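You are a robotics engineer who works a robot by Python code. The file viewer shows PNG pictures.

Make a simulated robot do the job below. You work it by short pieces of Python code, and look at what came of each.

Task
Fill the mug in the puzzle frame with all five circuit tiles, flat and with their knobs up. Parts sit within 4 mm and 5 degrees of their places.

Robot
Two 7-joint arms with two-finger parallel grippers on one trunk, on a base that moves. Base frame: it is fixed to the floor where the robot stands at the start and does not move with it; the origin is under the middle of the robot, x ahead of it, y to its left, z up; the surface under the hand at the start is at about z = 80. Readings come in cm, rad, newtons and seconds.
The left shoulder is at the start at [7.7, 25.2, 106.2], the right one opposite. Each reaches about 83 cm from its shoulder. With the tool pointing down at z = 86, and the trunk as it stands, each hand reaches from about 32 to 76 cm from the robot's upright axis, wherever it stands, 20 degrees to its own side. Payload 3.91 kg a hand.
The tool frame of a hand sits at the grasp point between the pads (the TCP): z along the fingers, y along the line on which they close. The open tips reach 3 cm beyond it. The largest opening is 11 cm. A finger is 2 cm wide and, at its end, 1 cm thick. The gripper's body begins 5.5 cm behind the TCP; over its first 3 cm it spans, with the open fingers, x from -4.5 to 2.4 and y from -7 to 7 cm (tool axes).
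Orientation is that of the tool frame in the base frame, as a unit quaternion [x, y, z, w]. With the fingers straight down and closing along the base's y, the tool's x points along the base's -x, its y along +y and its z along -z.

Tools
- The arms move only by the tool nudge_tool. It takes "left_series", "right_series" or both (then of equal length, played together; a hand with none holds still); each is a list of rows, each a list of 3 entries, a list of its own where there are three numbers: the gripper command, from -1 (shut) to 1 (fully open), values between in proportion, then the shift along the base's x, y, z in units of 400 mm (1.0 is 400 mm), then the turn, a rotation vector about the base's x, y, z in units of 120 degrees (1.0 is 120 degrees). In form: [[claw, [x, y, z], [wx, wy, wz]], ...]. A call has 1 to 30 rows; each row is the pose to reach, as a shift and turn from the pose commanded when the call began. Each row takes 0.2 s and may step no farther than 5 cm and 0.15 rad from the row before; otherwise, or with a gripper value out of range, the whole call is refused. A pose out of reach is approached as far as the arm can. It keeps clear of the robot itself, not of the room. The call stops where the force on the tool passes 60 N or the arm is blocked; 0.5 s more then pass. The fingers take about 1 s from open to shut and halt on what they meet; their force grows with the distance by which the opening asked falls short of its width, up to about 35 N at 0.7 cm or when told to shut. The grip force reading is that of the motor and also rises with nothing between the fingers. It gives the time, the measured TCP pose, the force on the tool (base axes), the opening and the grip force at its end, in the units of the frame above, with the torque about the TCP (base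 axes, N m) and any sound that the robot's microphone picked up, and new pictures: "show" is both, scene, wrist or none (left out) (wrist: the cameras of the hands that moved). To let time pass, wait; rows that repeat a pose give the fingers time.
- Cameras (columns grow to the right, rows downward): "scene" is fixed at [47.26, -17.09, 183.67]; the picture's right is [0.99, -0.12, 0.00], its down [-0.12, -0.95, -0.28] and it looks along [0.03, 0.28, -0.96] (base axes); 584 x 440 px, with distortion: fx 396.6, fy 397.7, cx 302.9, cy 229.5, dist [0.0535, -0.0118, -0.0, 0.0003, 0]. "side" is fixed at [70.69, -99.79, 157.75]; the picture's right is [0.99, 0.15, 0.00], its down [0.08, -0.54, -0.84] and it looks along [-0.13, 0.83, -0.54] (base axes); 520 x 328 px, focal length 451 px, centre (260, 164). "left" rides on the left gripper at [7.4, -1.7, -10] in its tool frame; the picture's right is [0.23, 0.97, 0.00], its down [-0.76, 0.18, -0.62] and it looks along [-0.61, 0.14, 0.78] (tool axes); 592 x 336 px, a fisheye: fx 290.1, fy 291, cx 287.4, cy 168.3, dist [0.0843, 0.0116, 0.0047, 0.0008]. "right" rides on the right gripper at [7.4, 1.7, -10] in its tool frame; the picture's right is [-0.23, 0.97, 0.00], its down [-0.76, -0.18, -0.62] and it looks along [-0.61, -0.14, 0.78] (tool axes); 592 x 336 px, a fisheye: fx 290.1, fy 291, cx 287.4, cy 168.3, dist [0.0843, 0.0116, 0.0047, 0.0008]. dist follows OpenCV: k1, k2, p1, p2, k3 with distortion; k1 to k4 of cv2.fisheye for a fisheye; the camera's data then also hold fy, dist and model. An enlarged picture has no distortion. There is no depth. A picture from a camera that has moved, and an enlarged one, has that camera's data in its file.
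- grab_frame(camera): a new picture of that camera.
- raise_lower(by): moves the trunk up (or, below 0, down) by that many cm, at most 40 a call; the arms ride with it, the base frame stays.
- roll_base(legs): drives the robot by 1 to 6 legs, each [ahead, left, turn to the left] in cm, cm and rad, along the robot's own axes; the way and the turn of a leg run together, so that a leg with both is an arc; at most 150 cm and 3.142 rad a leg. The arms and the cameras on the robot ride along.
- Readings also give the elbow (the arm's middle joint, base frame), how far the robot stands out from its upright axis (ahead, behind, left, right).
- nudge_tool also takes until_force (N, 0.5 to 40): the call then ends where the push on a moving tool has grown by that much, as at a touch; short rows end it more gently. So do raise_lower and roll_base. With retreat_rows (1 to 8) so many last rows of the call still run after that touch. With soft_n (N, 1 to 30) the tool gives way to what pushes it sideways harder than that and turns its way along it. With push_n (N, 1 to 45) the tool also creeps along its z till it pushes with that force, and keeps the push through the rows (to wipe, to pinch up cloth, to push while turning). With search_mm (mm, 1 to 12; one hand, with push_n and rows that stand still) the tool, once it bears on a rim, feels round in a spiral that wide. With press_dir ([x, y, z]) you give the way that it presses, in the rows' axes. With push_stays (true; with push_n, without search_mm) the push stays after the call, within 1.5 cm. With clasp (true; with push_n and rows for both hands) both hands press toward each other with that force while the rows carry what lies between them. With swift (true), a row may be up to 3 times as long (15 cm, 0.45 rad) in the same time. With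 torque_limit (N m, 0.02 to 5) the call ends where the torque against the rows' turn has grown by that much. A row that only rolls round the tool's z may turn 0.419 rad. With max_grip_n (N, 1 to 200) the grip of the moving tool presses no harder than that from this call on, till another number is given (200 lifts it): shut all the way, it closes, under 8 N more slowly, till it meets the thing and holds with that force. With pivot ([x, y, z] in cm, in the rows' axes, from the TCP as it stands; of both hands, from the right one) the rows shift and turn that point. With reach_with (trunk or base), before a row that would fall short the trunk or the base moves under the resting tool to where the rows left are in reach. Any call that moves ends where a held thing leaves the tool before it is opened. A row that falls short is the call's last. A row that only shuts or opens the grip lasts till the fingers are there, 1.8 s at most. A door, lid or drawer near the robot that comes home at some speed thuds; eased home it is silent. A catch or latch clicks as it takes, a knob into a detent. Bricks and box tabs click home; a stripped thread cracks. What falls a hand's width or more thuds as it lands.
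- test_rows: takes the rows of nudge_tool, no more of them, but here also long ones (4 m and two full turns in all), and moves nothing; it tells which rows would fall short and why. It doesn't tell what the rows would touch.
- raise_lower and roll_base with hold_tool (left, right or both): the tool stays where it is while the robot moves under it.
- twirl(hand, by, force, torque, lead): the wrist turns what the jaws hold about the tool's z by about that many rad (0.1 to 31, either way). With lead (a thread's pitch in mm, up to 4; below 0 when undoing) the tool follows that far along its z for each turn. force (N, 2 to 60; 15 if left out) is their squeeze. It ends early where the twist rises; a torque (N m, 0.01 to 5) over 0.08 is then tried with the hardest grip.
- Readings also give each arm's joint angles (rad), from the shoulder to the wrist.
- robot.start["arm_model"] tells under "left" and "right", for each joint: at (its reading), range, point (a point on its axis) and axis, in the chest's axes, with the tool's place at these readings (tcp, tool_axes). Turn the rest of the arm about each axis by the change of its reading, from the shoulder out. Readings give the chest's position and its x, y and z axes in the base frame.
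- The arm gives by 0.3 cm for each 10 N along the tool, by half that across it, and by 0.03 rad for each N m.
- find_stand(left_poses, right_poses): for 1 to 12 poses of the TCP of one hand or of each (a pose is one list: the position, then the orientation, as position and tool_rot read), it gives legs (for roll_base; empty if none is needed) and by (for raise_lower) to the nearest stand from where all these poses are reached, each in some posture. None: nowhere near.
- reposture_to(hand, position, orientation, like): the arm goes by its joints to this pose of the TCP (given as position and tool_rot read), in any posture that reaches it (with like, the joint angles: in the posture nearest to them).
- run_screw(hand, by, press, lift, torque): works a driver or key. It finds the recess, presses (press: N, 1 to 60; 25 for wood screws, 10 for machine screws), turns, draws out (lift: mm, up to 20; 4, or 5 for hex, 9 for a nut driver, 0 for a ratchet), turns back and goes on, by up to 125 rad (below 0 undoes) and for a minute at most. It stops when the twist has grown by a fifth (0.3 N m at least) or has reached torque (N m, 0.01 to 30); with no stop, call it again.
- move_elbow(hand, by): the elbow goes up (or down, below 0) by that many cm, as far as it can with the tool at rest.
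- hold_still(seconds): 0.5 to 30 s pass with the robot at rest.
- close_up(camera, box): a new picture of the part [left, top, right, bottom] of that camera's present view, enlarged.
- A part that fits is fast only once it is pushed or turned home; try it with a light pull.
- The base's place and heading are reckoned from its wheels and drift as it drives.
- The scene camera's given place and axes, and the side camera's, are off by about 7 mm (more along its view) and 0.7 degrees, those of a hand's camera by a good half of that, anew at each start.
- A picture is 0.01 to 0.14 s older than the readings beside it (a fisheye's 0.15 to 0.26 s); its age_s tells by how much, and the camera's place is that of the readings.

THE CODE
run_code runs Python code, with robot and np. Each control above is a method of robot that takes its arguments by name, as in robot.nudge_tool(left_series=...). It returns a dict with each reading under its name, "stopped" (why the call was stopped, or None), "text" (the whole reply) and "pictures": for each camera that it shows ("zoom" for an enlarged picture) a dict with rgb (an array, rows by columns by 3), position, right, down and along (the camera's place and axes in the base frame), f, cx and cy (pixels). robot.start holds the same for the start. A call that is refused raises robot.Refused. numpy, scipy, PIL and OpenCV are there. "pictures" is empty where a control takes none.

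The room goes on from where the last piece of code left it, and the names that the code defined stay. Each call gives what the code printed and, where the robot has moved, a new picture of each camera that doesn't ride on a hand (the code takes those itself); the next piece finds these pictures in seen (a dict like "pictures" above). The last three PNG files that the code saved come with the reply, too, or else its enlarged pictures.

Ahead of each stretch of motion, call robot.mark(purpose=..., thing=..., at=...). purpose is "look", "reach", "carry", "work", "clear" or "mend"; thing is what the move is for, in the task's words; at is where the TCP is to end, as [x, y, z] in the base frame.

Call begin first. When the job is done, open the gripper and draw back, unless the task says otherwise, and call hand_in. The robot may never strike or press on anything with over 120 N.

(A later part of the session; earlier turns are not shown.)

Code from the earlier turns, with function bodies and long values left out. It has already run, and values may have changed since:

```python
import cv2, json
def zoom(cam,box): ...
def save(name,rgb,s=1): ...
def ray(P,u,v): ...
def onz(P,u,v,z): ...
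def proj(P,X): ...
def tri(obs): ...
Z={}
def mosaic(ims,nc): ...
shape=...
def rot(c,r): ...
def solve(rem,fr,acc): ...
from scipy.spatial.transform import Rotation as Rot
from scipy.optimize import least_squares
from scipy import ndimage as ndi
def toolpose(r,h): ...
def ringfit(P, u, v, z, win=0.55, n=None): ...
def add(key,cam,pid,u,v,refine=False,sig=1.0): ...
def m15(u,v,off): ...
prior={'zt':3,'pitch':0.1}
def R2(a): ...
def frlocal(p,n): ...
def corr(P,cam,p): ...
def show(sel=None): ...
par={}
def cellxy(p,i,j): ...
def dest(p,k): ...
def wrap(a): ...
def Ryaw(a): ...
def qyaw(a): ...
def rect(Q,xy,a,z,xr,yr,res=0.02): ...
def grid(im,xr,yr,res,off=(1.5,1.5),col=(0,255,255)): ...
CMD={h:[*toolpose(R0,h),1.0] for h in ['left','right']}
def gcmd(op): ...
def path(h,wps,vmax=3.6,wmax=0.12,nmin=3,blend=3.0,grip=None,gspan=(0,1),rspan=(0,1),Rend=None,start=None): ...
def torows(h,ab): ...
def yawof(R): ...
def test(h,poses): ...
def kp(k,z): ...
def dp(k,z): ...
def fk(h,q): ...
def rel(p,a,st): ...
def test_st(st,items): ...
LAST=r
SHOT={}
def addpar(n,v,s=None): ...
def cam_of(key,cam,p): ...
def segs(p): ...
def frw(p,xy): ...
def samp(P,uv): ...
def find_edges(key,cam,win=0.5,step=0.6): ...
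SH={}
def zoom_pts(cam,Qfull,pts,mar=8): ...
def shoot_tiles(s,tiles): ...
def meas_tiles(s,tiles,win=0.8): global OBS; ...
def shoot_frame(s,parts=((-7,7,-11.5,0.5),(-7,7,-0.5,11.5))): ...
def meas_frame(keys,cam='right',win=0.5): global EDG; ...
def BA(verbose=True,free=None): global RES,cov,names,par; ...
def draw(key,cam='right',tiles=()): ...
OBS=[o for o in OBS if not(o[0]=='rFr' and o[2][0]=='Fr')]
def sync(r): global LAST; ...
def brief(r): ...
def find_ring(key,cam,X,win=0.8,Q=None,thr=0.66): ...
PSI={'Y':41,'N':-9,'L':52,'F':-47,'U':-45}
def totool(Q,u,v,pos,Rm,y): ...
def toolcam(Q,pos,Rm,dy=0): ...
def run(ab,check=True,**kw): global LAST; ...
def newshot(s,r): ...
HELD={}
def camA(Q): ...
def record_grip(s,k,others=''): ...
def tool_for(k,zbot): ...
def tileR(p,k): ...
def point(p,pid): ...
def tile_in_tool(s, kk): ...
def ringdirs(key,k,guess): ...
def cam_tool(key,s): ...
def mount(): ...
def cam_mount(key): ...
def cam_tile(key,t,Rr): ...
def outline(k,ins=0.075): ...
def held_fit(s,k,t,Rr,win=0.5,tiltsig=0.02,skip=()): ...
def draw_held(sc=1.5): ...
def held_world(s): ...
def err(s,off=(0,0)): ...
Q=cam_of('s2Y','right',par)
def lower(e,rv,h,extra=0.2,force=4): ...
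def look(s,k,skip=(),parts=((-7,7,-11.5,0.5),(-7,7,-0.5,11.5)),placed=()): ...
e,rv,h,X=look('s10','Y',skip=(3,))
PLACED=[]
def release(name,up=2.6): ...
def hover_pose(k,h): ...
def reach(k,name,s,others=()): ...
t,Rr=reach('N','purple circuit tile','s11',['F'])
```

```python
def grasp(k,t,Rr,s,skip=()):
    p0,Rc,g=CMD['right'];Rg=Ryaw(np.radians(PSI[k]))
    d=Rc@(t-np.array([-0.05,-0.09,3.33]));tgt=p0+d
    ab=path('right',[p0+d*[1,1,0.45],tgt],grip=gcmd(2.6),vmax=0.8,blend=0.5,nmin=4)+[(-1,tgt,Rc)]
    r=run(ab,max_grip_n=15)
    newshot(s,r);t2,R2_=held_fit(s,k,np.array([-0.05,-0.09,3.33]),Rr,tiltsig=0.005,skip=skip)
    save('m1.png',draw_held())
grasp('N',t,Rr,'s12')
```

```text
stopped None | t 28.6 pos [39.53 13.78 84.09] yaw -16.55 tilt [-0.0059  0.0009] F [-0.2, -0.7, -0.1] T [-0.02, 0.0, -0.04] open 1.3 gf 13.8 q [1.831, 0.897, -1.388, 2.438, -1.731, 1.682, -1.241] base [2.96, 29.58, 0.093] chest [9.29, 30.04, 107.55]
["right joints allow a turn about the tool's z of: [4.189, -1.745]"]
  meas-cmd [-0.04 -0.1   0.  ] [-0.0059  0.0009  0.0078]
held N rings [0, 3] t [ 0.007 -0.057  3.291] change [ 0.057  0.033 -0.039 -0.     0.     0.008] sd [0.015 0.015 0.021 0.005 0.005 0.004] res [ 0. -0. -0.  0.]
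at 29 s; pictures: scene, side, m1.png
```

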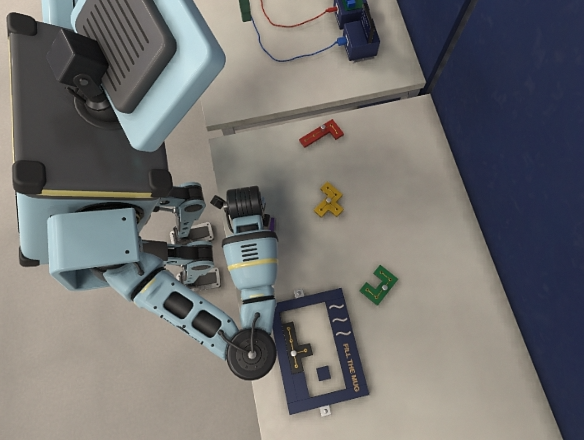

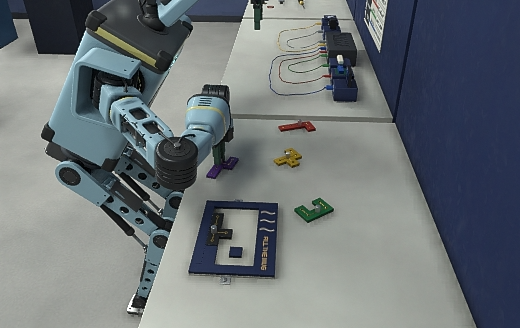

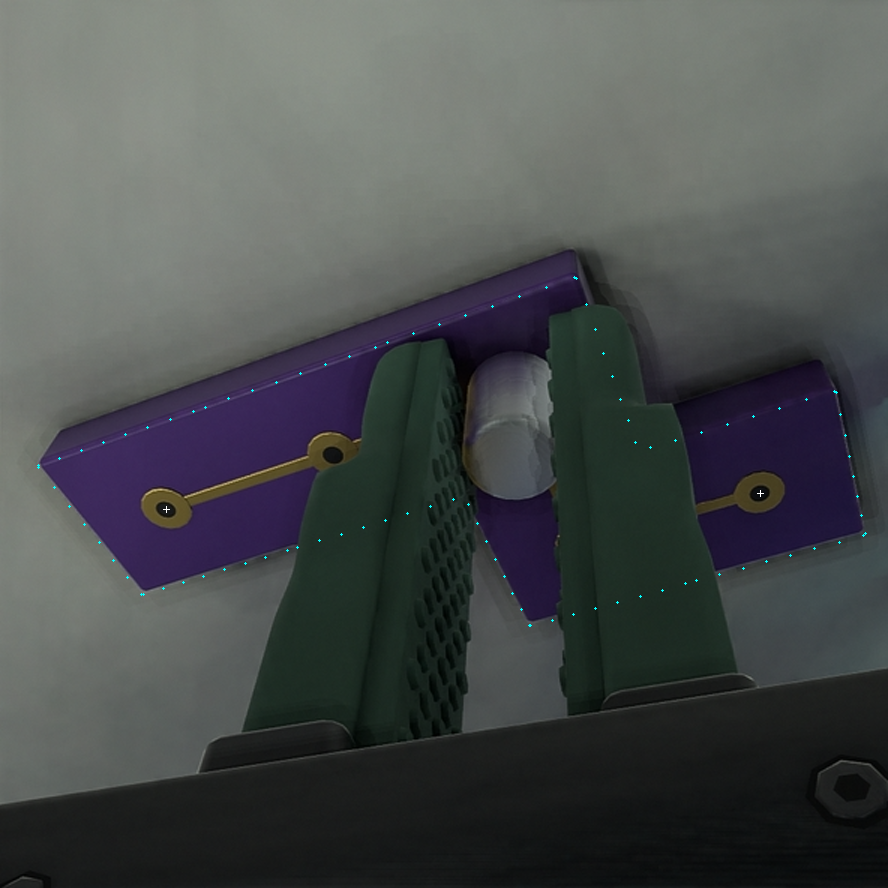

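```python
def ringfit_r(P,u,v,z,rad):
    X=onz(P,u,v,z);gq=np.arange(-0.5,0.5+1e-6,0.0125);gx,gy=np.meshgrid(gq,gq);m=np.hypot(gx,gy)<rad
    def res(c):
        p=samp(P,proj(P,np.stack([c[0]+gx[m],c[1]+gy[m],np.full(m.sum(),z)],1)));return (p-p[::-1]).ravel()
    s=least_squares(res,X[:2],x_scale=0.05,loss='soft_l1',f_scale=6,jac=lambda c:np.stack([(res(c+e)-res(c-e))/0.02 for e in np.eye(2)*0.01],1))
    return proj(P,[*s.x,z])[0],np.abs(s.fun).mean()
find_ring0=find_ring
def find_ring(key,cam,X,win=0.8,Q=None,thr=0.74):
    Q=Q or cam_of(key,cam,par)
    uv=find_ring0(key,cam,X,win,Q,thr)
    if uv is not None:
        u2,e2=ringfit_r(Q,*uv,X[2],0.24)
        return uv if np.linalg.norm(onz(Q,*u2,X[2])-onz(Q,*uv,X[2]))<0.012 else u2
    if win>0.4: return None
    h=win+0.3;res=0.0125;im=rect(Q,X[:2],0,X[2],(-h,h+1e-6),(-h-1e-6,h),res).astype(np.float32)
    gg=np.arange(-19,20)*res;rr=np.hypot(*np.meshgrid(gg,gg));T=ndi.gaussian_filter((rr>0.165)*1.0,1.5).astype(np.float32)
    m=cv2.matchTemplate(im[...,0].copy(),T,cv2.TM_CCOEFF_NORMED);v,u=np.unravel_index(m.argmax(),m.shape)
    if m.max()<0.85: return None
    return ringfit_r(Q,*proj(Q,[X[0]-h+(u+19)*res,X[1]+h-(v+19)*res,X[2]])[0],X[2],0.22)[0]
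held_fit('s12','N',HELD['tt'],HELD['Rt'],win=0.2,tiltsig=0.005)
def carry(k,name,zc=88.4,hov=0.45):
    pT,RT=tool_for(k,par['zf']+hov);print('target',pT.round(2),round(np.degrees(yawof(RT)),1))
    robot.mark(purpose='carry',thing=name,at=(pT-[0,0,hov+0.72]).round(2).tolist())
    p0=CMD['right'][0]
    return run(path('right',[[p0[0],p0[1],zc],[pT[0],pT[1],zc],pT],Rend=RT,rspan=(0.1,0.82),blend=1.8,vmax=3.2)[:-1]+[(-1,pT+[0,0,0.08],RT),(-1,pT,RT)])
r=carry('N','purple circuit tile',hov=0.6)
e,rv,h,X=look('s13','N',placed=PLACED)
show(['Yp']);print(dest(par,'Y'))
save('m1.png',mosaic([draw('s13Fr0'),draw('s13Fr1'),draw_held(1)],3))
```

```text
held N rings [0, 3] t [ 0.005 -0.067  3.288] change [-0.002 -0.01  -0.003  0.     0.    -0.001] sd [0.015 0.015 0.021 0.005 0.005 0.004] res [ 0. -0.  0. -0.]
target [ 49.03 -20.94  85.96] -1.9
stopped None | t 32.9 pos [ 49.05 -20.89  86.14] yaw -1.95 tilt [-0.0119  0.0062] F [0.3, 0.1, -0.5] T [0.04, 0.01, 0.04] open 1.3 gf 13.6 q [1.721, 1.583, -1.216, 1.813, -1.587, 1.527, -2.78] base [2.96, 29.58, 0.093] chest [9.24, 30.09, 107.74]
["right joints allow a turn about the tool's z of: [5.76, -0.175]"]
  meas-cmd [0.02 0.05 0.18] [-0.0058  0.0047 -0.0016]
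held N rings [0, 1, 3] t [ 0.    -0.066  3.298] change [-0.005  0.002  0.01   0.004  0.002 -0.002] sd [0.011 0.011 0.027 0.013 0.005 0.003] res [ 0.  0. -0. -0.  0.  0.]
s13Fr0 {'o00o10': 19, 'i11i10': 8, 'i10b0': 3}
s13Fr1 {'o10o11': 2, 'o11o01': 11, 'i01i11': 17, 'i11i10': 20}
s13Yp rings [0, 1, 2, 3]
{'s13Yp': 0.4, 's13Fr0': 3.0, 's13Fr1': 0.1}
{'s13_n0': (0.008, 0.046), 's13_n1': (0.05, 0.043), 's13_n2': (-0.014, 0.024), 's13_n3': (0.001, 0.002), 's13_n4': (-0.0, 0.002), 's13_n5': (-0.001, 0.002)}
needed shift (frame axes) [-0.008 -0.03 ] turn [ 0.0066 -0.0082  0.0008] bottom over rim 0.648
{'Yp_x': (45.71, 0.086), 'Yp_y': (-18.274, 0.087), 'Yp_a': (-1.474, 0.003), 'Yp_z': (81.346, 0.177)}
(array([ 45.72069674, -18.35219291]), np.float64(4.811905018538557))
at 33 s; pictures: scene, side, m1.png
```

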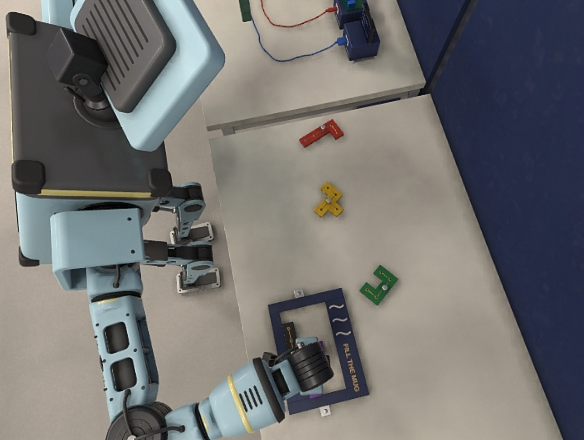

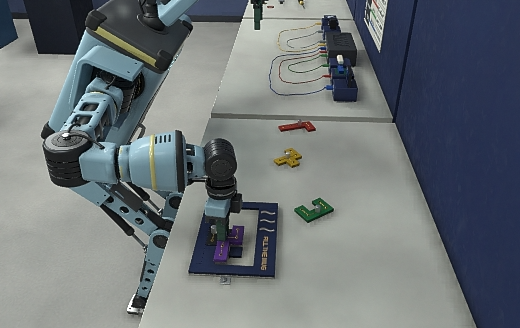

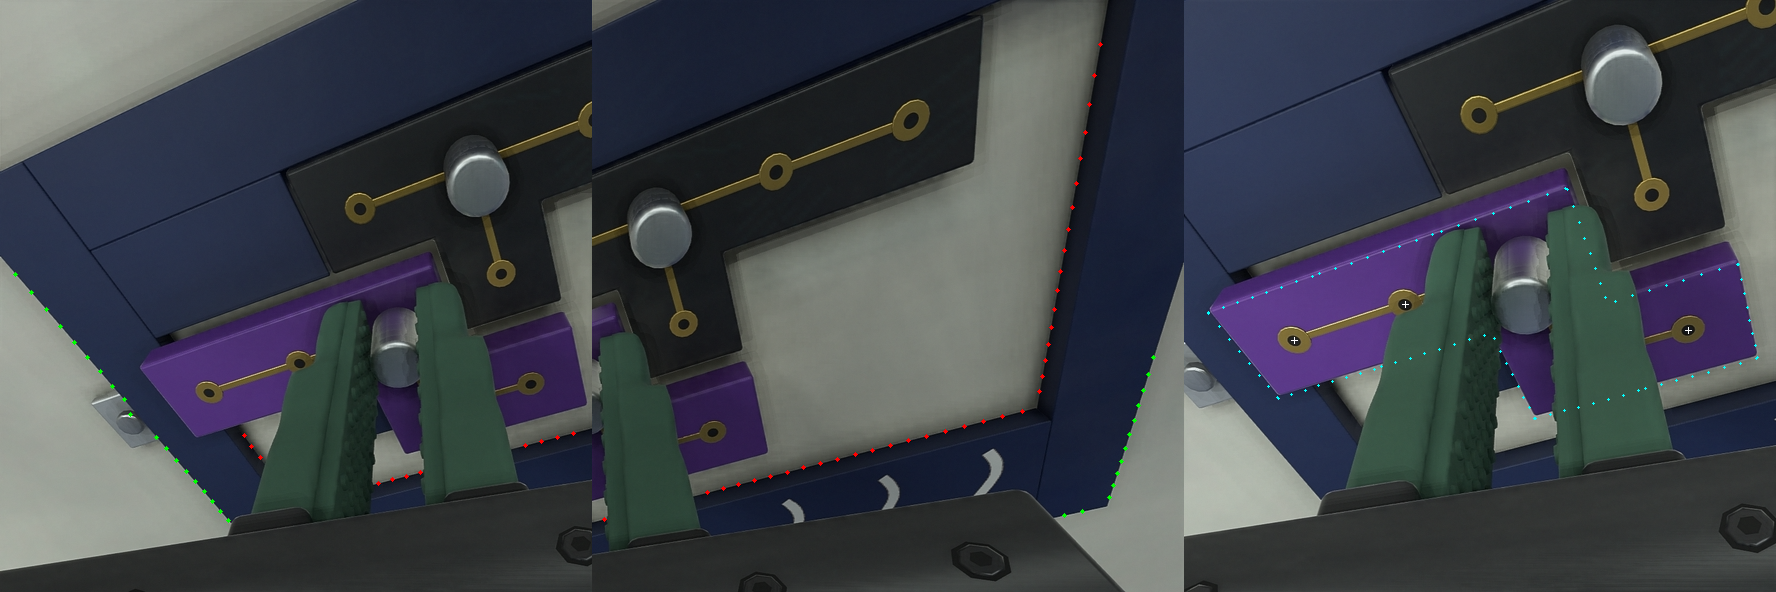

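```python
r=lower(e*0.7,np.zeros(3),h)
e,rv,h,X=look('s14','N',placed=PLACED)
save('m1.png',mosaic([draw('s14Fr0'),draw_held(1)],2),1.4)
```

```text
stopped stopped in row 7 (right hand): the force on the tool changed by as much as was asked; the commanded pose now lies on the row's line, as far along as the tool got | t 35.0 pos [ 49.04 -20.87  84.64] yaw -1.95 tilt [-0.0119  0.0062] F [0.1, -0.3, 0.7] T [0.07, -0.04, 0.01] open 1.3 gf 13.9 q [1.695, 1.581, -1.23, 1.812, -1.597, 1.487, -2.78] base [2.96, 29.58, 0.093] chest [9.24, 30.1, 107.74]
["right joints allow a turn about the tool's z of: [5.76, -0.175]", "stopped in row 7 (right hand): the force on the tool changed by as much as was asked; the commanded pose now lies on the row's line, as far along as the tool got"]
  meas-cmd [0.01 0.09 0.28] [-0.0058  0.0047 -0.0016]
held N rings [0, 3] t [ 0.007 -0.057  3.31 ] change [ 0.007  0.009  0.012  0.    -0.     0.   ] sd [0.043 0.051 0.059 0.02  0.019 0.014] res [-0.  0.  0.  0.]
s14Fr0 {'o00o10': 18, 'i11i10': 8, 'i10b0': 5}
s14Fr1 {'o10o11': 2, 'o11o01': 15, 'i01i11': 18, 'i11i10': 20}
s14Yp rings [0, 1, 2, 3]
{'s14Yp': 0.1, 's14Fr0': 1.3, 's14Fr1': 0.1}
{'s14_n0': (0.056, 0.039), 's14_n1': (-0.015, 0.037), 's14_n2': (-0.0, 0.023), 's14_n3': (0.001, 0.001), 's14_n4': (-0.0, 0.002), 's14_n5': (0.0, 0.001)}
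needed shift (frame axes) [0.023 0.03 ] turn [ 0.0054 -0.0062  0.0009] bottom over rim -0.728
at 35 s; pictures: scene, side, m1.png
```

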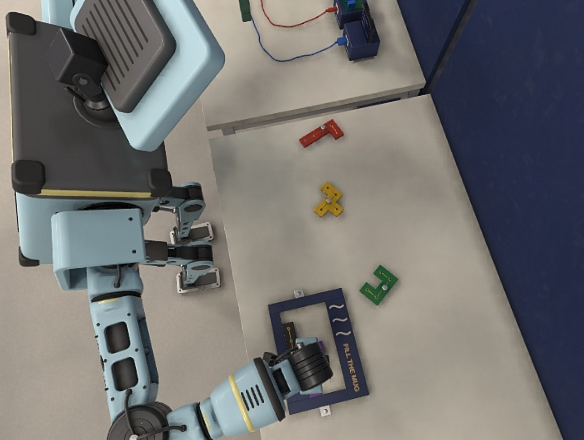

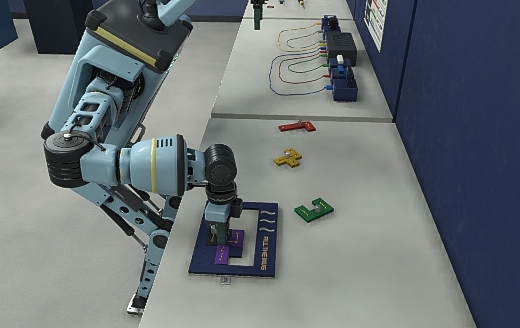

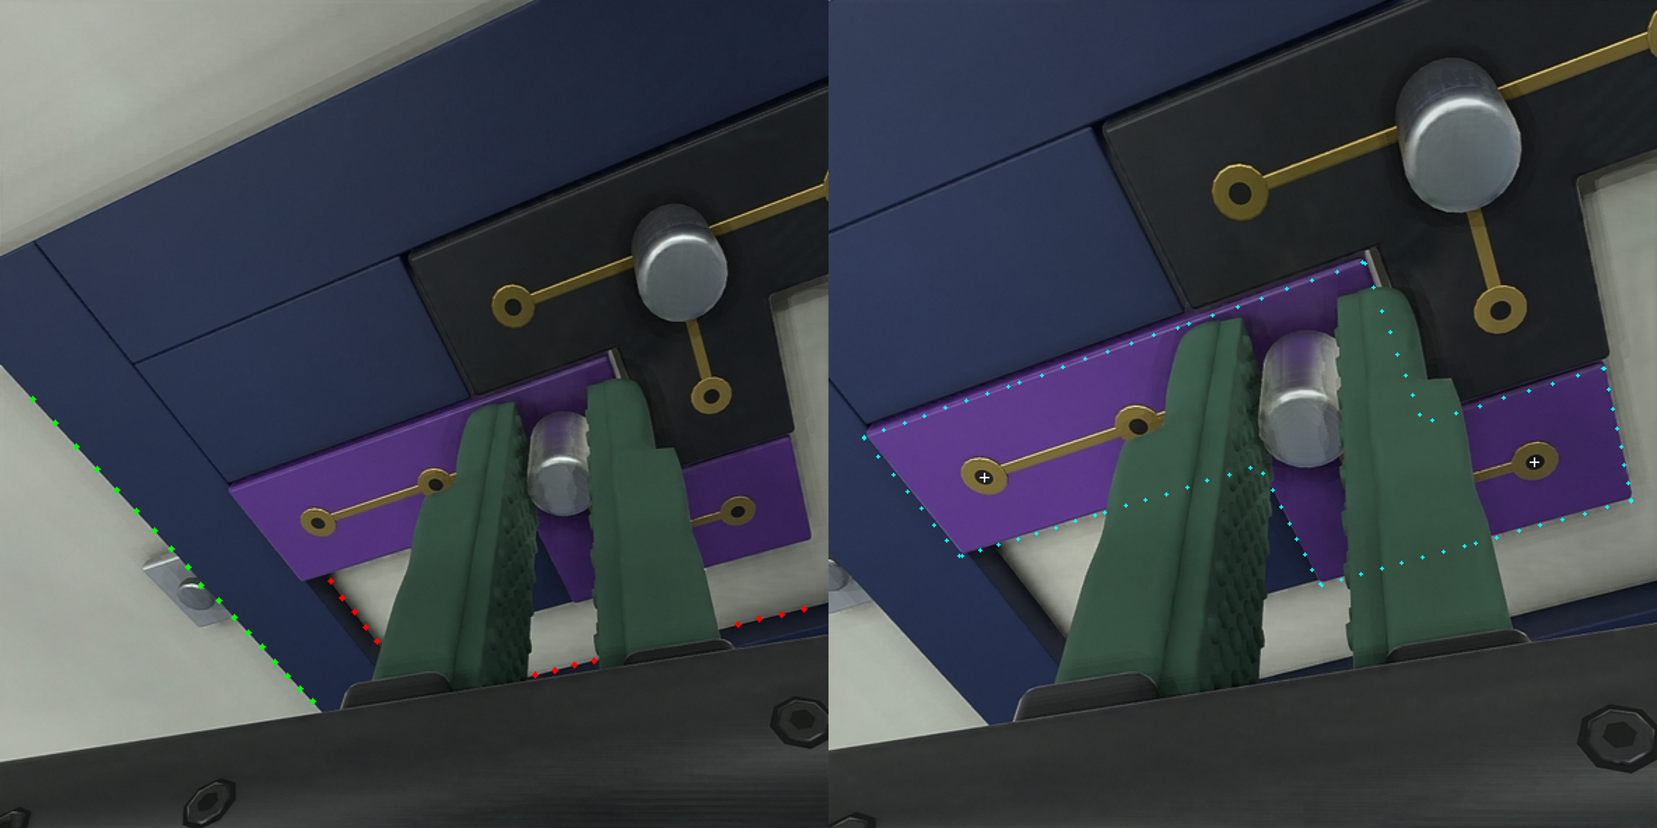

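```python
PSI['L']=48
release('purple circuit tile')
out=reach('L','red circuit tile','s15',[])
```

```text
stopped None | t 36.5 pos [ 48.97 -21.01  87.11] yaw -1.95 tilt [-0.0119  0.0062] F [0.7, 0.0, -0.6] T [0.01, -0.01, -0.01] open 2.94 gf 0.1 q [1.723, 1.587, -1.183, 1.815, -1.578, 1.559, -2.784] base [2.96, 29.58, 0.093] chest [9.24, 30.1, 107.74]
["right joints allow a turn about the tool's z of: [5.76, -0.175]"]
  meas-cmd [-0.07 -0.14 -0.13] [0. 0. 0.]
stopped None | t 42.1 pos [61.29 42.16 86.54] yaw 48.41 tilt [0.0038 0.0061] F [-0.1, 0.6, -0.8] T [0.02, -0.01, -0.01] open 3.4 gf 0.0 q [2.025, -0.154, -1.401, 0.855, -1.765, 1.642, -2.896] base [2.96, 29.58, 0.093] chest [9.13, 30.01, 107.92]
["right joints allow a turn about the tool's z of: [5.934, 0.0]"]
  meas-cmd [-0.15 -0.15 -0.02] [0.0039 0.0061 0.0072]
s15L rings [1, 2]
{'zt': (80.757, 0.175), 'zf': (81.064, 0.175), 'L_x': (61.534, 0.084), 'L_y': (42.288, 0.093), 'L_a': (0.47, 0.002), 's15_n0': (0.016, 0.049), 's15_n1': (-0.007, 0.05), 's15_n2': (0.053, 0.047), 's15_n3': (0.0, 0.003), 's15_n4': (-0.001, 0.003), 's15_n5': (0.0, 0.002)}
{'s15L': 0.3}
tile in tool [-0.26 -0.12  5.84]
at 42 s; pictures: scene, side, m1.png
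```

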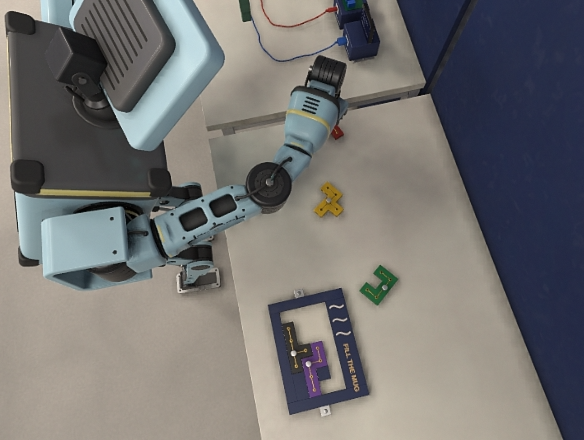

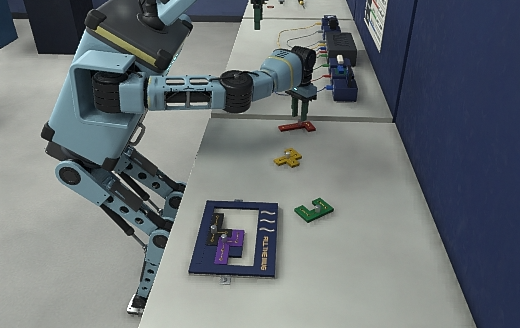

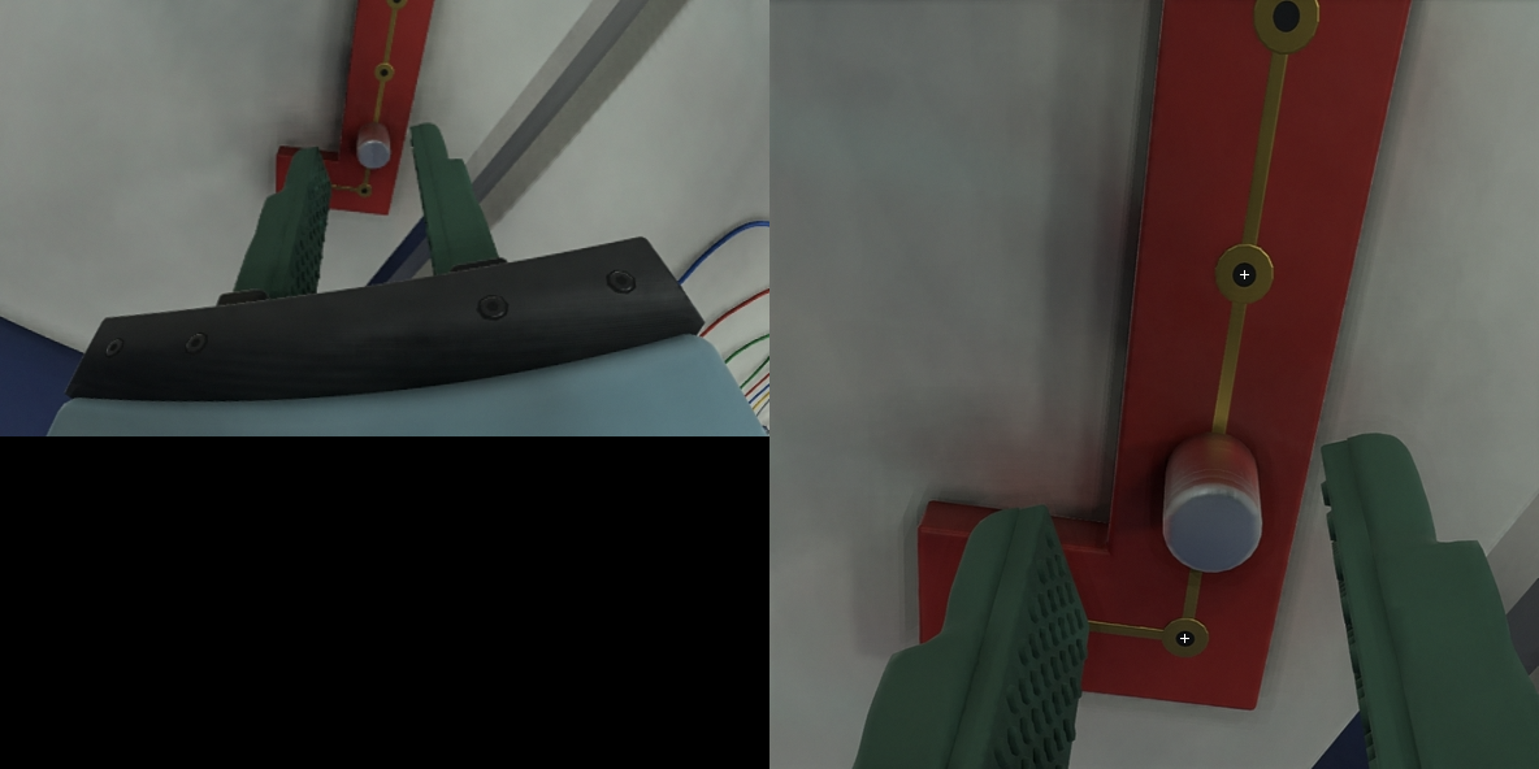

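```python
grasp('L',*out,'s16')
```

```text
stopped None | t 44.8 pos [61.45 42.43 84.04] yaw 48.41 tilt [ 0.0026 -0.001 ] F [-0.1, -0.6, 0.1] T [0.0, -0.06, 0.0] open 1.29 gf 13.9 q [1.988, -0.168, -1.426, 0.826, -1.784, 1.597, -2.909] base [2.96, 29.58, 0.093] chest [9.13, 30.02, 107.92]
["right joints allow a turn about the tool's z of: [5.934, 0.0]"]
  meas-cmd [-0.15 -0.01 -0.01] [ 0.0026 -0.001   0.0072]
held L rings [1, 2] t [ 0.06  -0.1    3.334] change [ 0.11  -0.01   0.004 -0.    -0.    -0.002] sd [0.019 0.006 0.041 0.005 0.005 0.001] res [-0.  0.  0. -0.]
at 45 s; pictures: scene, side, m1.png
```

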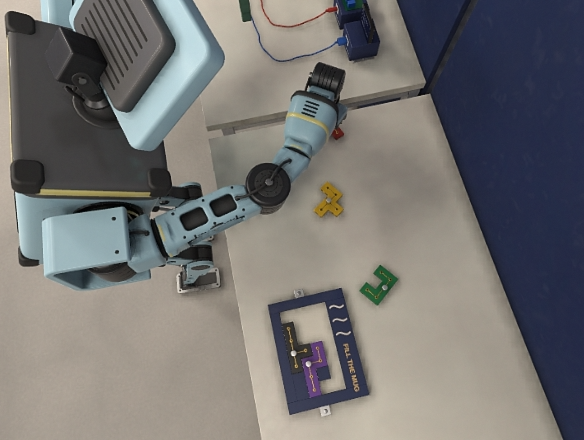

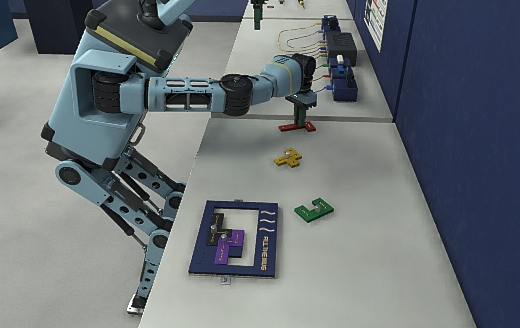

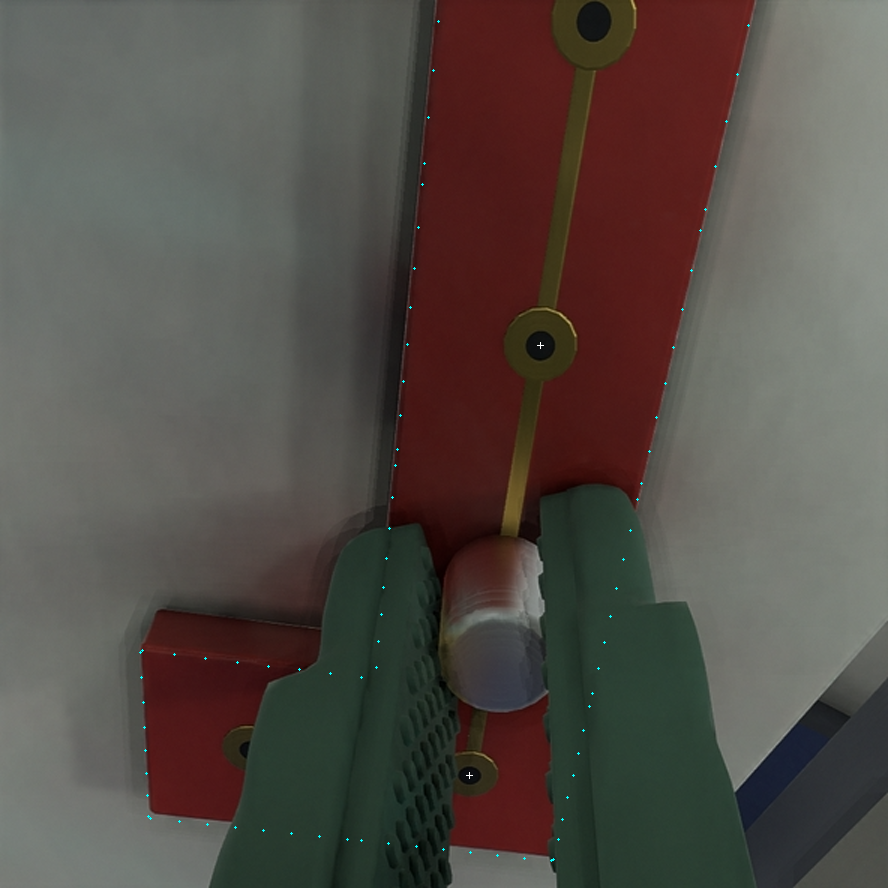

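```python
def carry(k,name,zc=88.4,hov=0.6,vmax=3.2):
    pT,RT=tool_for(k,par['zf']+hov);print('target',pT.round(2),round(np.degrees(yawof(RT)),1))
    robot.mark(purpose='carry',thing=name,at=(pT-[0,0,hov+0.72]).round(2).tolist())
    p0=CMD['right'][0]
    ab=path('right',[[p0[0],p0[1],zc],[pT[0],pT[1],zc],pT],Rend=RT,rspan=(0.1,0.85),blend=1.8,vmax=vmax)
    if len(ab)<30: ab=ab[:-1]+[(-1,pT+[0,0,0.08],RT),(-1,pT,RT)]
    return run(ab)
dirs=lambda:{n:((uv-[Z[HELD['key']]['cx'],Z[HELD['key']]['cy']])/Z[HELD['key']]['f']).round(4) for n,uv in HELD['obs'].items()}
print(dirs())
r=carry('L','red circuit tile',vmax=3.5)
newshot('s17',LAST);held_fit('s17','L',HELD['tt'],HELD['Rt'],win=0.35,tiltsig=0.005);print(dirs())
shoot_frame('s17');meas_frame(['s17Fr0','s17Fr1'],win=0.5);shoot_tiles('s17',PLACED);meas_tiles('s17',PLACED,0.4)
BA(False);print({k[0]:float(np.abs(v).max().round(1)) for k,v in RES.items() if SHOT.get(k[0])=='s17'});show(['s17_n','Np']);print(dest(par,'N'))
e,rv,h,X=err('s17')
save('m1.png',mosaic([draw('s17Fr0'),draw('s17Fr1'),draw_held(1)],3))
```

```text
{1: array([ 0.0232, -0.358 ]), 2: array([-0.0363,  0.003 ])}
target [ 55.35 -23.44  86.  ] -62.7
stopped None | t 50.8 pos [ 55.46 -23.44  86.01] yaw -62.67 tilt [ 0.001 -0.01 ] F [0.2, 0.2, -0.3] T [0.02, 0.02, 0.01] open 1.29 gf 13.2 q [1.719, 1.403, -1.147, 1.508, -1.639, 1.58, -1.862] base [2.96, 29.58, 0.093] chest [9.13, 30.01, 107.92]
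["right joints allow a turn about the tool's z of: [4.712, -1.047]"]
  meas-cmd [0.11 0.   0.01] [-0.0028 -0.0042  0.0004]
held L rings [1] t [ 0.057 -0.107  3.333] change [-0.003 -0.007 -0.002 -0.     0.     0.002] sd [0.121 0.199 0.284 0.005 0.005 0.071] res [ 0. -0.]
{1: array([ 0.0234, -0.3579])}
s17Fr0 {'o00o10': 19, 'o01o00': 13, 'h00h10': 2}
s17Yp rings [2, 3]
s17Np rings [0, 1, 2]
{'s17Yp': 0.2, 's17Np': 0.1, 's17Fr0': 1.0}
{'Np_x': (49.062, 0.057), 'Np_y': (-21.018, 0.06), 'Np_a': (1.674, 0.003), 'Np_z': (81.324, 0.154), 's17_n0': (-0.042, 0.059), 's17_n1': (-0.093, 0.062), 's17_n2': (0.125, 0.037), 's17_n3': (-0.001, 0.002), 's17_n4': (0.001, 0.002), 's17_n5': (0.001, 0.002)}
(array([ 49.10639736, -20.98285755]), np.float64(1.6709971628351017))
needed shift (frame axes) [0.261 0.251] turn [ 0.0046  0.0029 -0.0036] bottom over rim 0.741
Traceback (most recent call last):
  File "code38", line 16, in <module>
    save('m1.png',mosaic([draw('s17Fr0'),draw('s17Fr1'),draw_held(1)],3))
                                         ~~~~^^^^^^^^^^
  File "code16", line 139, in draw
    im=np.asarray(Z[key]['rgb']).astype(np.uint8).copy();Q=cam_of(key,cam,par)
                  ~^^^^^
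KeyError: 's17Fr1'
at 51 s; pictures: scene, side, 203_zoom.png, 204_zoom.png, 205_zoom.png
```

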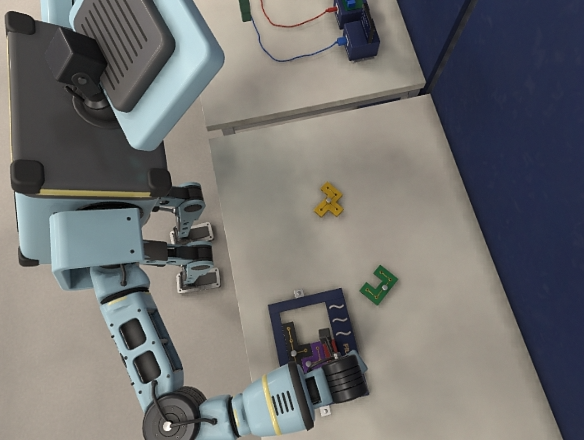

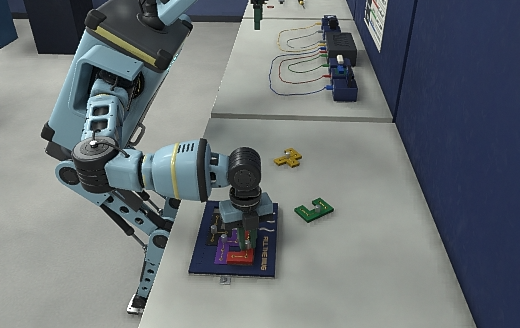

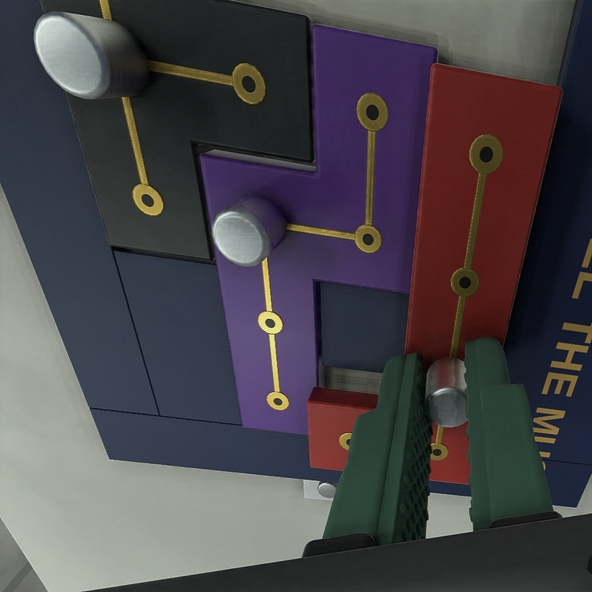

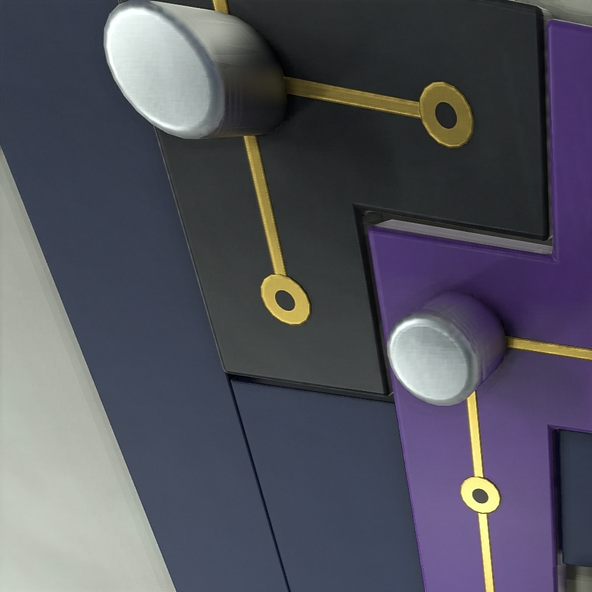

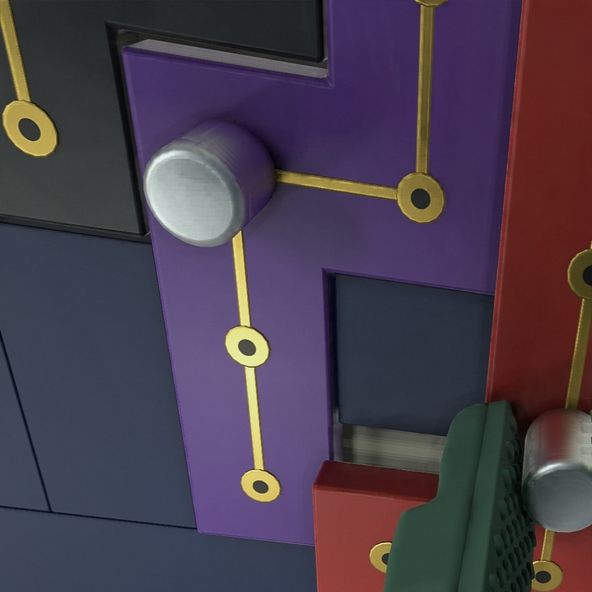

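```python
def held_fit(s,k,t,Rr,win=0.5,tiltsig=0.02,skip=(),extra=()):
    key=s+'H';Qf=cam_tile(s,t,Rr)
    Z[key]=zoom_pts('right',Qf,[[c[0]*3+a,c[1]*3+b,0] for c in shape[k] for a in(-1.5,1.5) for b in(-1.5,1.5)],4);SHOT[key]=s
    t0,R00=t,Rr;keys=[key]+[x for x in extra if x in Z]
    for it in range(2):
        obs={}
        for n in range(4):
            if n in skip: continue
            for ky in keys:
                uv=find_ring(ky,'right',np.array([*shape[k][n],0])*3.,win if it==0 else 0.2,Q=cam_tile(ky,t,Rr),thr=0.74)
                if uv is not None: obs[(ky,n)]=uv
        Qm={ky:cam_mount(ky) for ky in keys}
        def res(x):
            Rn=R00@Rot.from_rotvec(x[3:]).as_matrix()
            return np.r_[np.concatenate([(proj(Qm[ky],t0+x[:3]+Rn@(np.array([*shape[k][n],0])*3.))[0]-uv)/0.3 for (ky,n),uv in obs.items()]),x[:3]/0.15,x[3:5]/tiltsig,x[5]/0.03]
        o=least_squares(res,np.zeros(6));t=t0+o.x[:3];Rr=R00@Rot.from_rotvec(o.x[3:]).as_matrix()
    sd=np.sqrt(np.diag(np.linalg.inv(o.jac.T@o.jac)))
    print('held',k,'rings',[(a[len(s):],n) for a,n in obs],'t',t.round(3),'change',o.x.round(3),'sd',sd.round(3),'res',(o.fun[:2*len(obs)]*0.3).round(1))
    HELD.update(k=k,tt=t,Rt=Rr,obs={n:uv for (ky,n),uv in obs.items() if ky==key},key=key);return t,Rr
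def look(s,k,skip=(),placed=(),tiltsig=0.008):
    global OBS
    newshot(s,LAST);shoot_frame(s)
    Z[s+'W']=zoom('right',[130,0,470,230]);SHOT[s+'W']=s
    held_fit(s,k,HELD['tt'],HELD['Rt'],skip=skip,win=0.35,tiltsig=tiltsig,extra=[s+'W'])
    shoot_tiles(s,placed)
    for it in range(2):
        meas_frame([s+'Fr0',s+'Fr1',s+'W'],win=0.5);meas_tiles(s,placed,0.4 if it==0 else 0.2)
        OBS=[o for o in OBS if o[0]!=s+'W']
        for kk in placed:
            for n in range(4):
                uv=find_ring(s+'W','right',point(par,(kk,n)),0.4 if it==0 else 0.2)
                if uv is not None: OBS.append((s+'W','right',(kk,n),uv[0],uv[1],0.6))
        BA(False)
    print({k[0]:float(np.abs(v).max().round(1)) for k,v in RES.items() if SHOT.get(k[0])==s});show([s+'_n'])
    for kk in placed:
        d,a=dest(par,kk[0]);print(kk,'off',(R2(-par['Fr_a'])@(np.array([par[kk+'_x'],par[kk+'_y']])-d)).round(3),round(wrap(par[kk+'_a']-a),4),'top over rim',round(par[kk+'_z']-par['zf'],3))
    save('m1.png',mosaic([draw(s+'W'),draw_held(1)],2),1.4)
    return err(s)
for i in range(6): prior[f's17_n{i}']=0.4 if i<3 else 0.01
LAST=robot.hold_still(seconds=0.5);brief(LAST)
e,rv,h,X=look('s18','L',placed=PLACED)
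```

```text
stopped None | t 51.3 pos [ 55.46 -23.43  86.03] yaw -62.67 tilt [ 0.001 -0.01 ] F [0.7, 1.2, -0.8] T [-0.01, 0.0, -0.05] open 1.29 gf 13.3 q [1.719, 1.403, -1.147, 1.508, -1.639, 1.58, -1.862] base [2.96, 29.58, 0.093] chest [9.13, 30.01, 107.92]
held L rings [('W', 0), ('H', 1), ('W', 1)] t [-0.025 -0.097  3.275] change [-0.082  0.01  -0.057 -0.     0.     0.   ] sd [0.011 0.011 0.035 0.008 0.008 0.003] res [ 0.   0.  -0.1 -0.1  0.1  0.2]
s18Fr0 {'o00o10': 19, 'o01o00': 12}
s18W {'o00o10': 8, 'o10o11': 26, 'i11i10': 2}
s18Yp rings [2, 3]
s18Np rings [0, 1, 2]
s18Fr0 {'o00o10': 19, 'o01o00': 12}
s18W {'o00o10': 8, 'o10o11': 26, 'i11i10': 2}
s18Yp rings [2, 3]
s18Np rings [0, 1, 2]
{'s18Yp': 0.4, 's18Np': 0.2, 's18W': 1.9, 's18Fr0': 1.4}
{'s18_n0': (0.004, 0.058), 's18_n1': (-0.091, 0.061), 's18_n2': (-0.009, 0.026), 's18_n3': (0.001, 0.002), 's18_n4': (-0.0, 0.002), 's18_n5': (0.001, 0.001)}
Yp off [-0.001  0.089] -0.0031 top over rim 0.282
Np off [-0.038 -0.027] 0.0023 top over rim 0.286
needed shift (frame axes) [0.119 0.342] turn [ 0.0023  0.0045 -0.0039] bottom over rim 0.68
at 51 s; pictures: scene, side, m1.png
```

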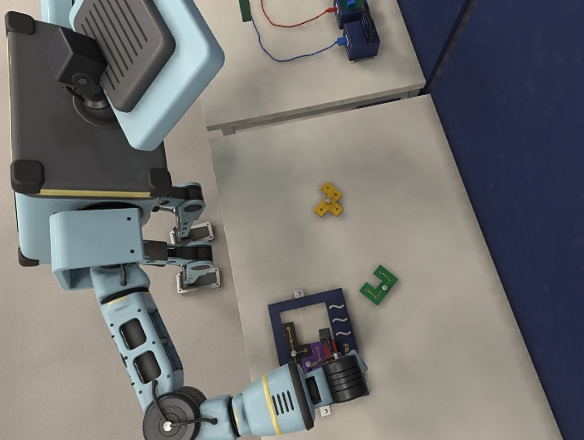

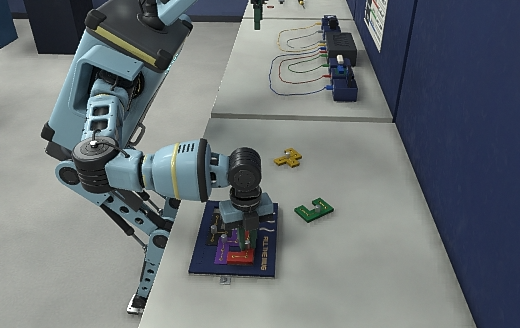

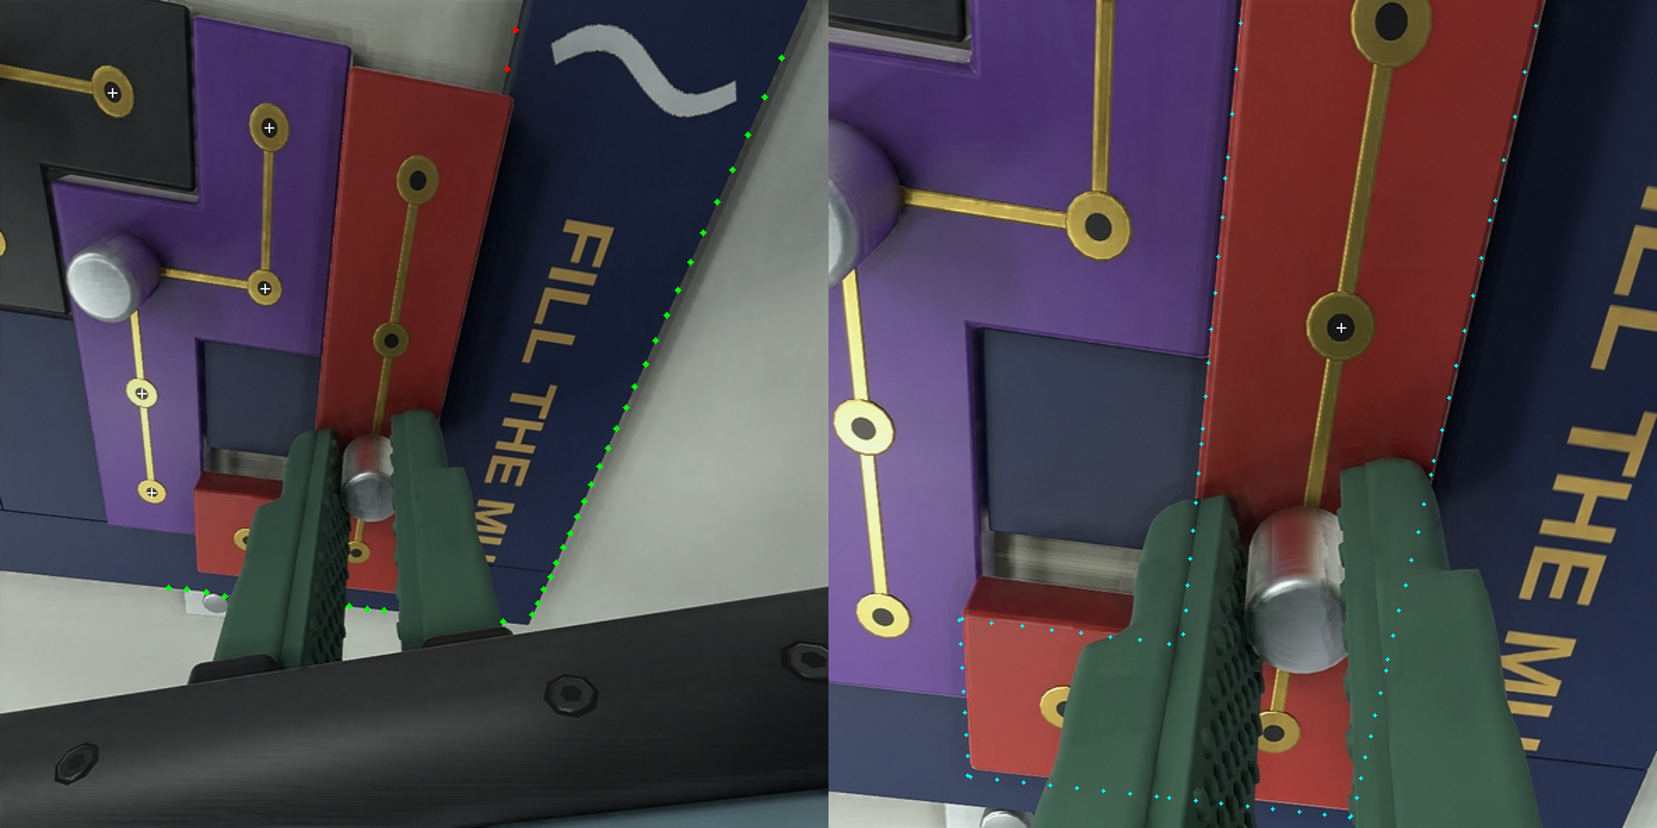

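```python
def hole(Q,X,win):
    h=win+0.25;res=0.0125;im=rect(Q,X[:2],0,X[2],(-h,h+1e-6),(-h-1e-6,h),res).astype(np.float32)
    gg=np.arange(-17,18)*res;rr=np.hypot(*np.meshgrid(gg,gg));T=ndi.gaussian_filter((rr>0.155)*1.0,1.5).astype(np.float32)
    m=cv2.matchTemplate(im[...,0].copy(),T,cv2.TM_CCOEFF_NORMED,mask=(rr<0.22).astype(np.float32));m=np.nan_to_num(m,posinf=0,neginf=0);v,u=np.unravel_index(m.argmax(),m.shape)
    c=[X[0]-h+(u+17)*res,X[1]+h-(v+17)*res,X[2]];uv=proj(Q,[[c[0]+a,c[1]+b,c[2]] for a in(-.2,.2) for b in(-.2,.2)])
    if m.max()<0.8 or uv.min()<0 or uv.max()>590: return None
    return ringfit_r(Q,*proj(Q,c)[0],X[2],0.21)[0]
def find_ring(key,cam,X,win=0.8,Q=None,thr=0.74):
    Q=Q or cam_of(key,cam,par)
    uv=find_ring0(key,cam,X,win,Q,thr)
    if uv is not None:
        u2,e2=ringfit_r(Q,*uv,X[2],0.24)
        return uv if np.linalg.norm(onz(Q,*u2,X[2])-onz(Q,*uv,X[2]))<0.012 else u2
    return hole(Q,X,win) if win<=0.4 else None
show(['right'])
held_fit('s18','L',HELD['tt'],HELD['Rt'],win=0.3,tiltsig=0.008,extra=['s18W'])
e,rv,h,X=err('s18')
def side_check(s,box):
    P=zoom('side',box);Z['tmp']=P;Q=cam_of('tmp','side',par);X,Rw=held_world(s)
    im=cv2.resize(np.asarray(P['rgb']),None,fx=3,fy=3,interpolation=cv2.INTER_CUBIC)
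    pts=[X+Rw@np.array([*c,0])*3. for c in shape[HELD['k']][:4]]+[point(par,(kk,n)) for kk in PLACED for n in range(4)]
    for u,v in proj(Q,pts)*3+1: cv2.drawMarker(im,(int(round(u)),int(round(v))),(0,255,255),cv2.MARKER_CROSS,9,1)
    return im
save('m1.png',side_check('s18',[195,222,275,272]));save('m2.png',draw_held())
```

```text
{'right0': (0.038, 0.052), 'right1': (-0.044, 0.099), 'right2': (0.476, 0.123), 'right3': (-0.0, 0.001), 'right4': (0.003, 0.001), 'right5': (-0.002, 0.001)}
held L rings [('W', 0), ('H', 1), ('W', 1), ('H', 2), ('W', 2)] t [-0.004 -0.065  3.304] change [ 0.021  0.032  0.029  0.     0.006 -0.001] sd [0.01  0.004 0.024 0.008 0.004 0.001] res [ 0.1  0.1 -0.1 -0.2  0.1  0.1 -0.  -0.   0.1  0.1]
needed shift (frame axes) [0.097 0.311] turn [-0.0033  0.004  -0.0033] bottom over rim 0.651
at 51 s; pictures: m1.png, m2.png
```

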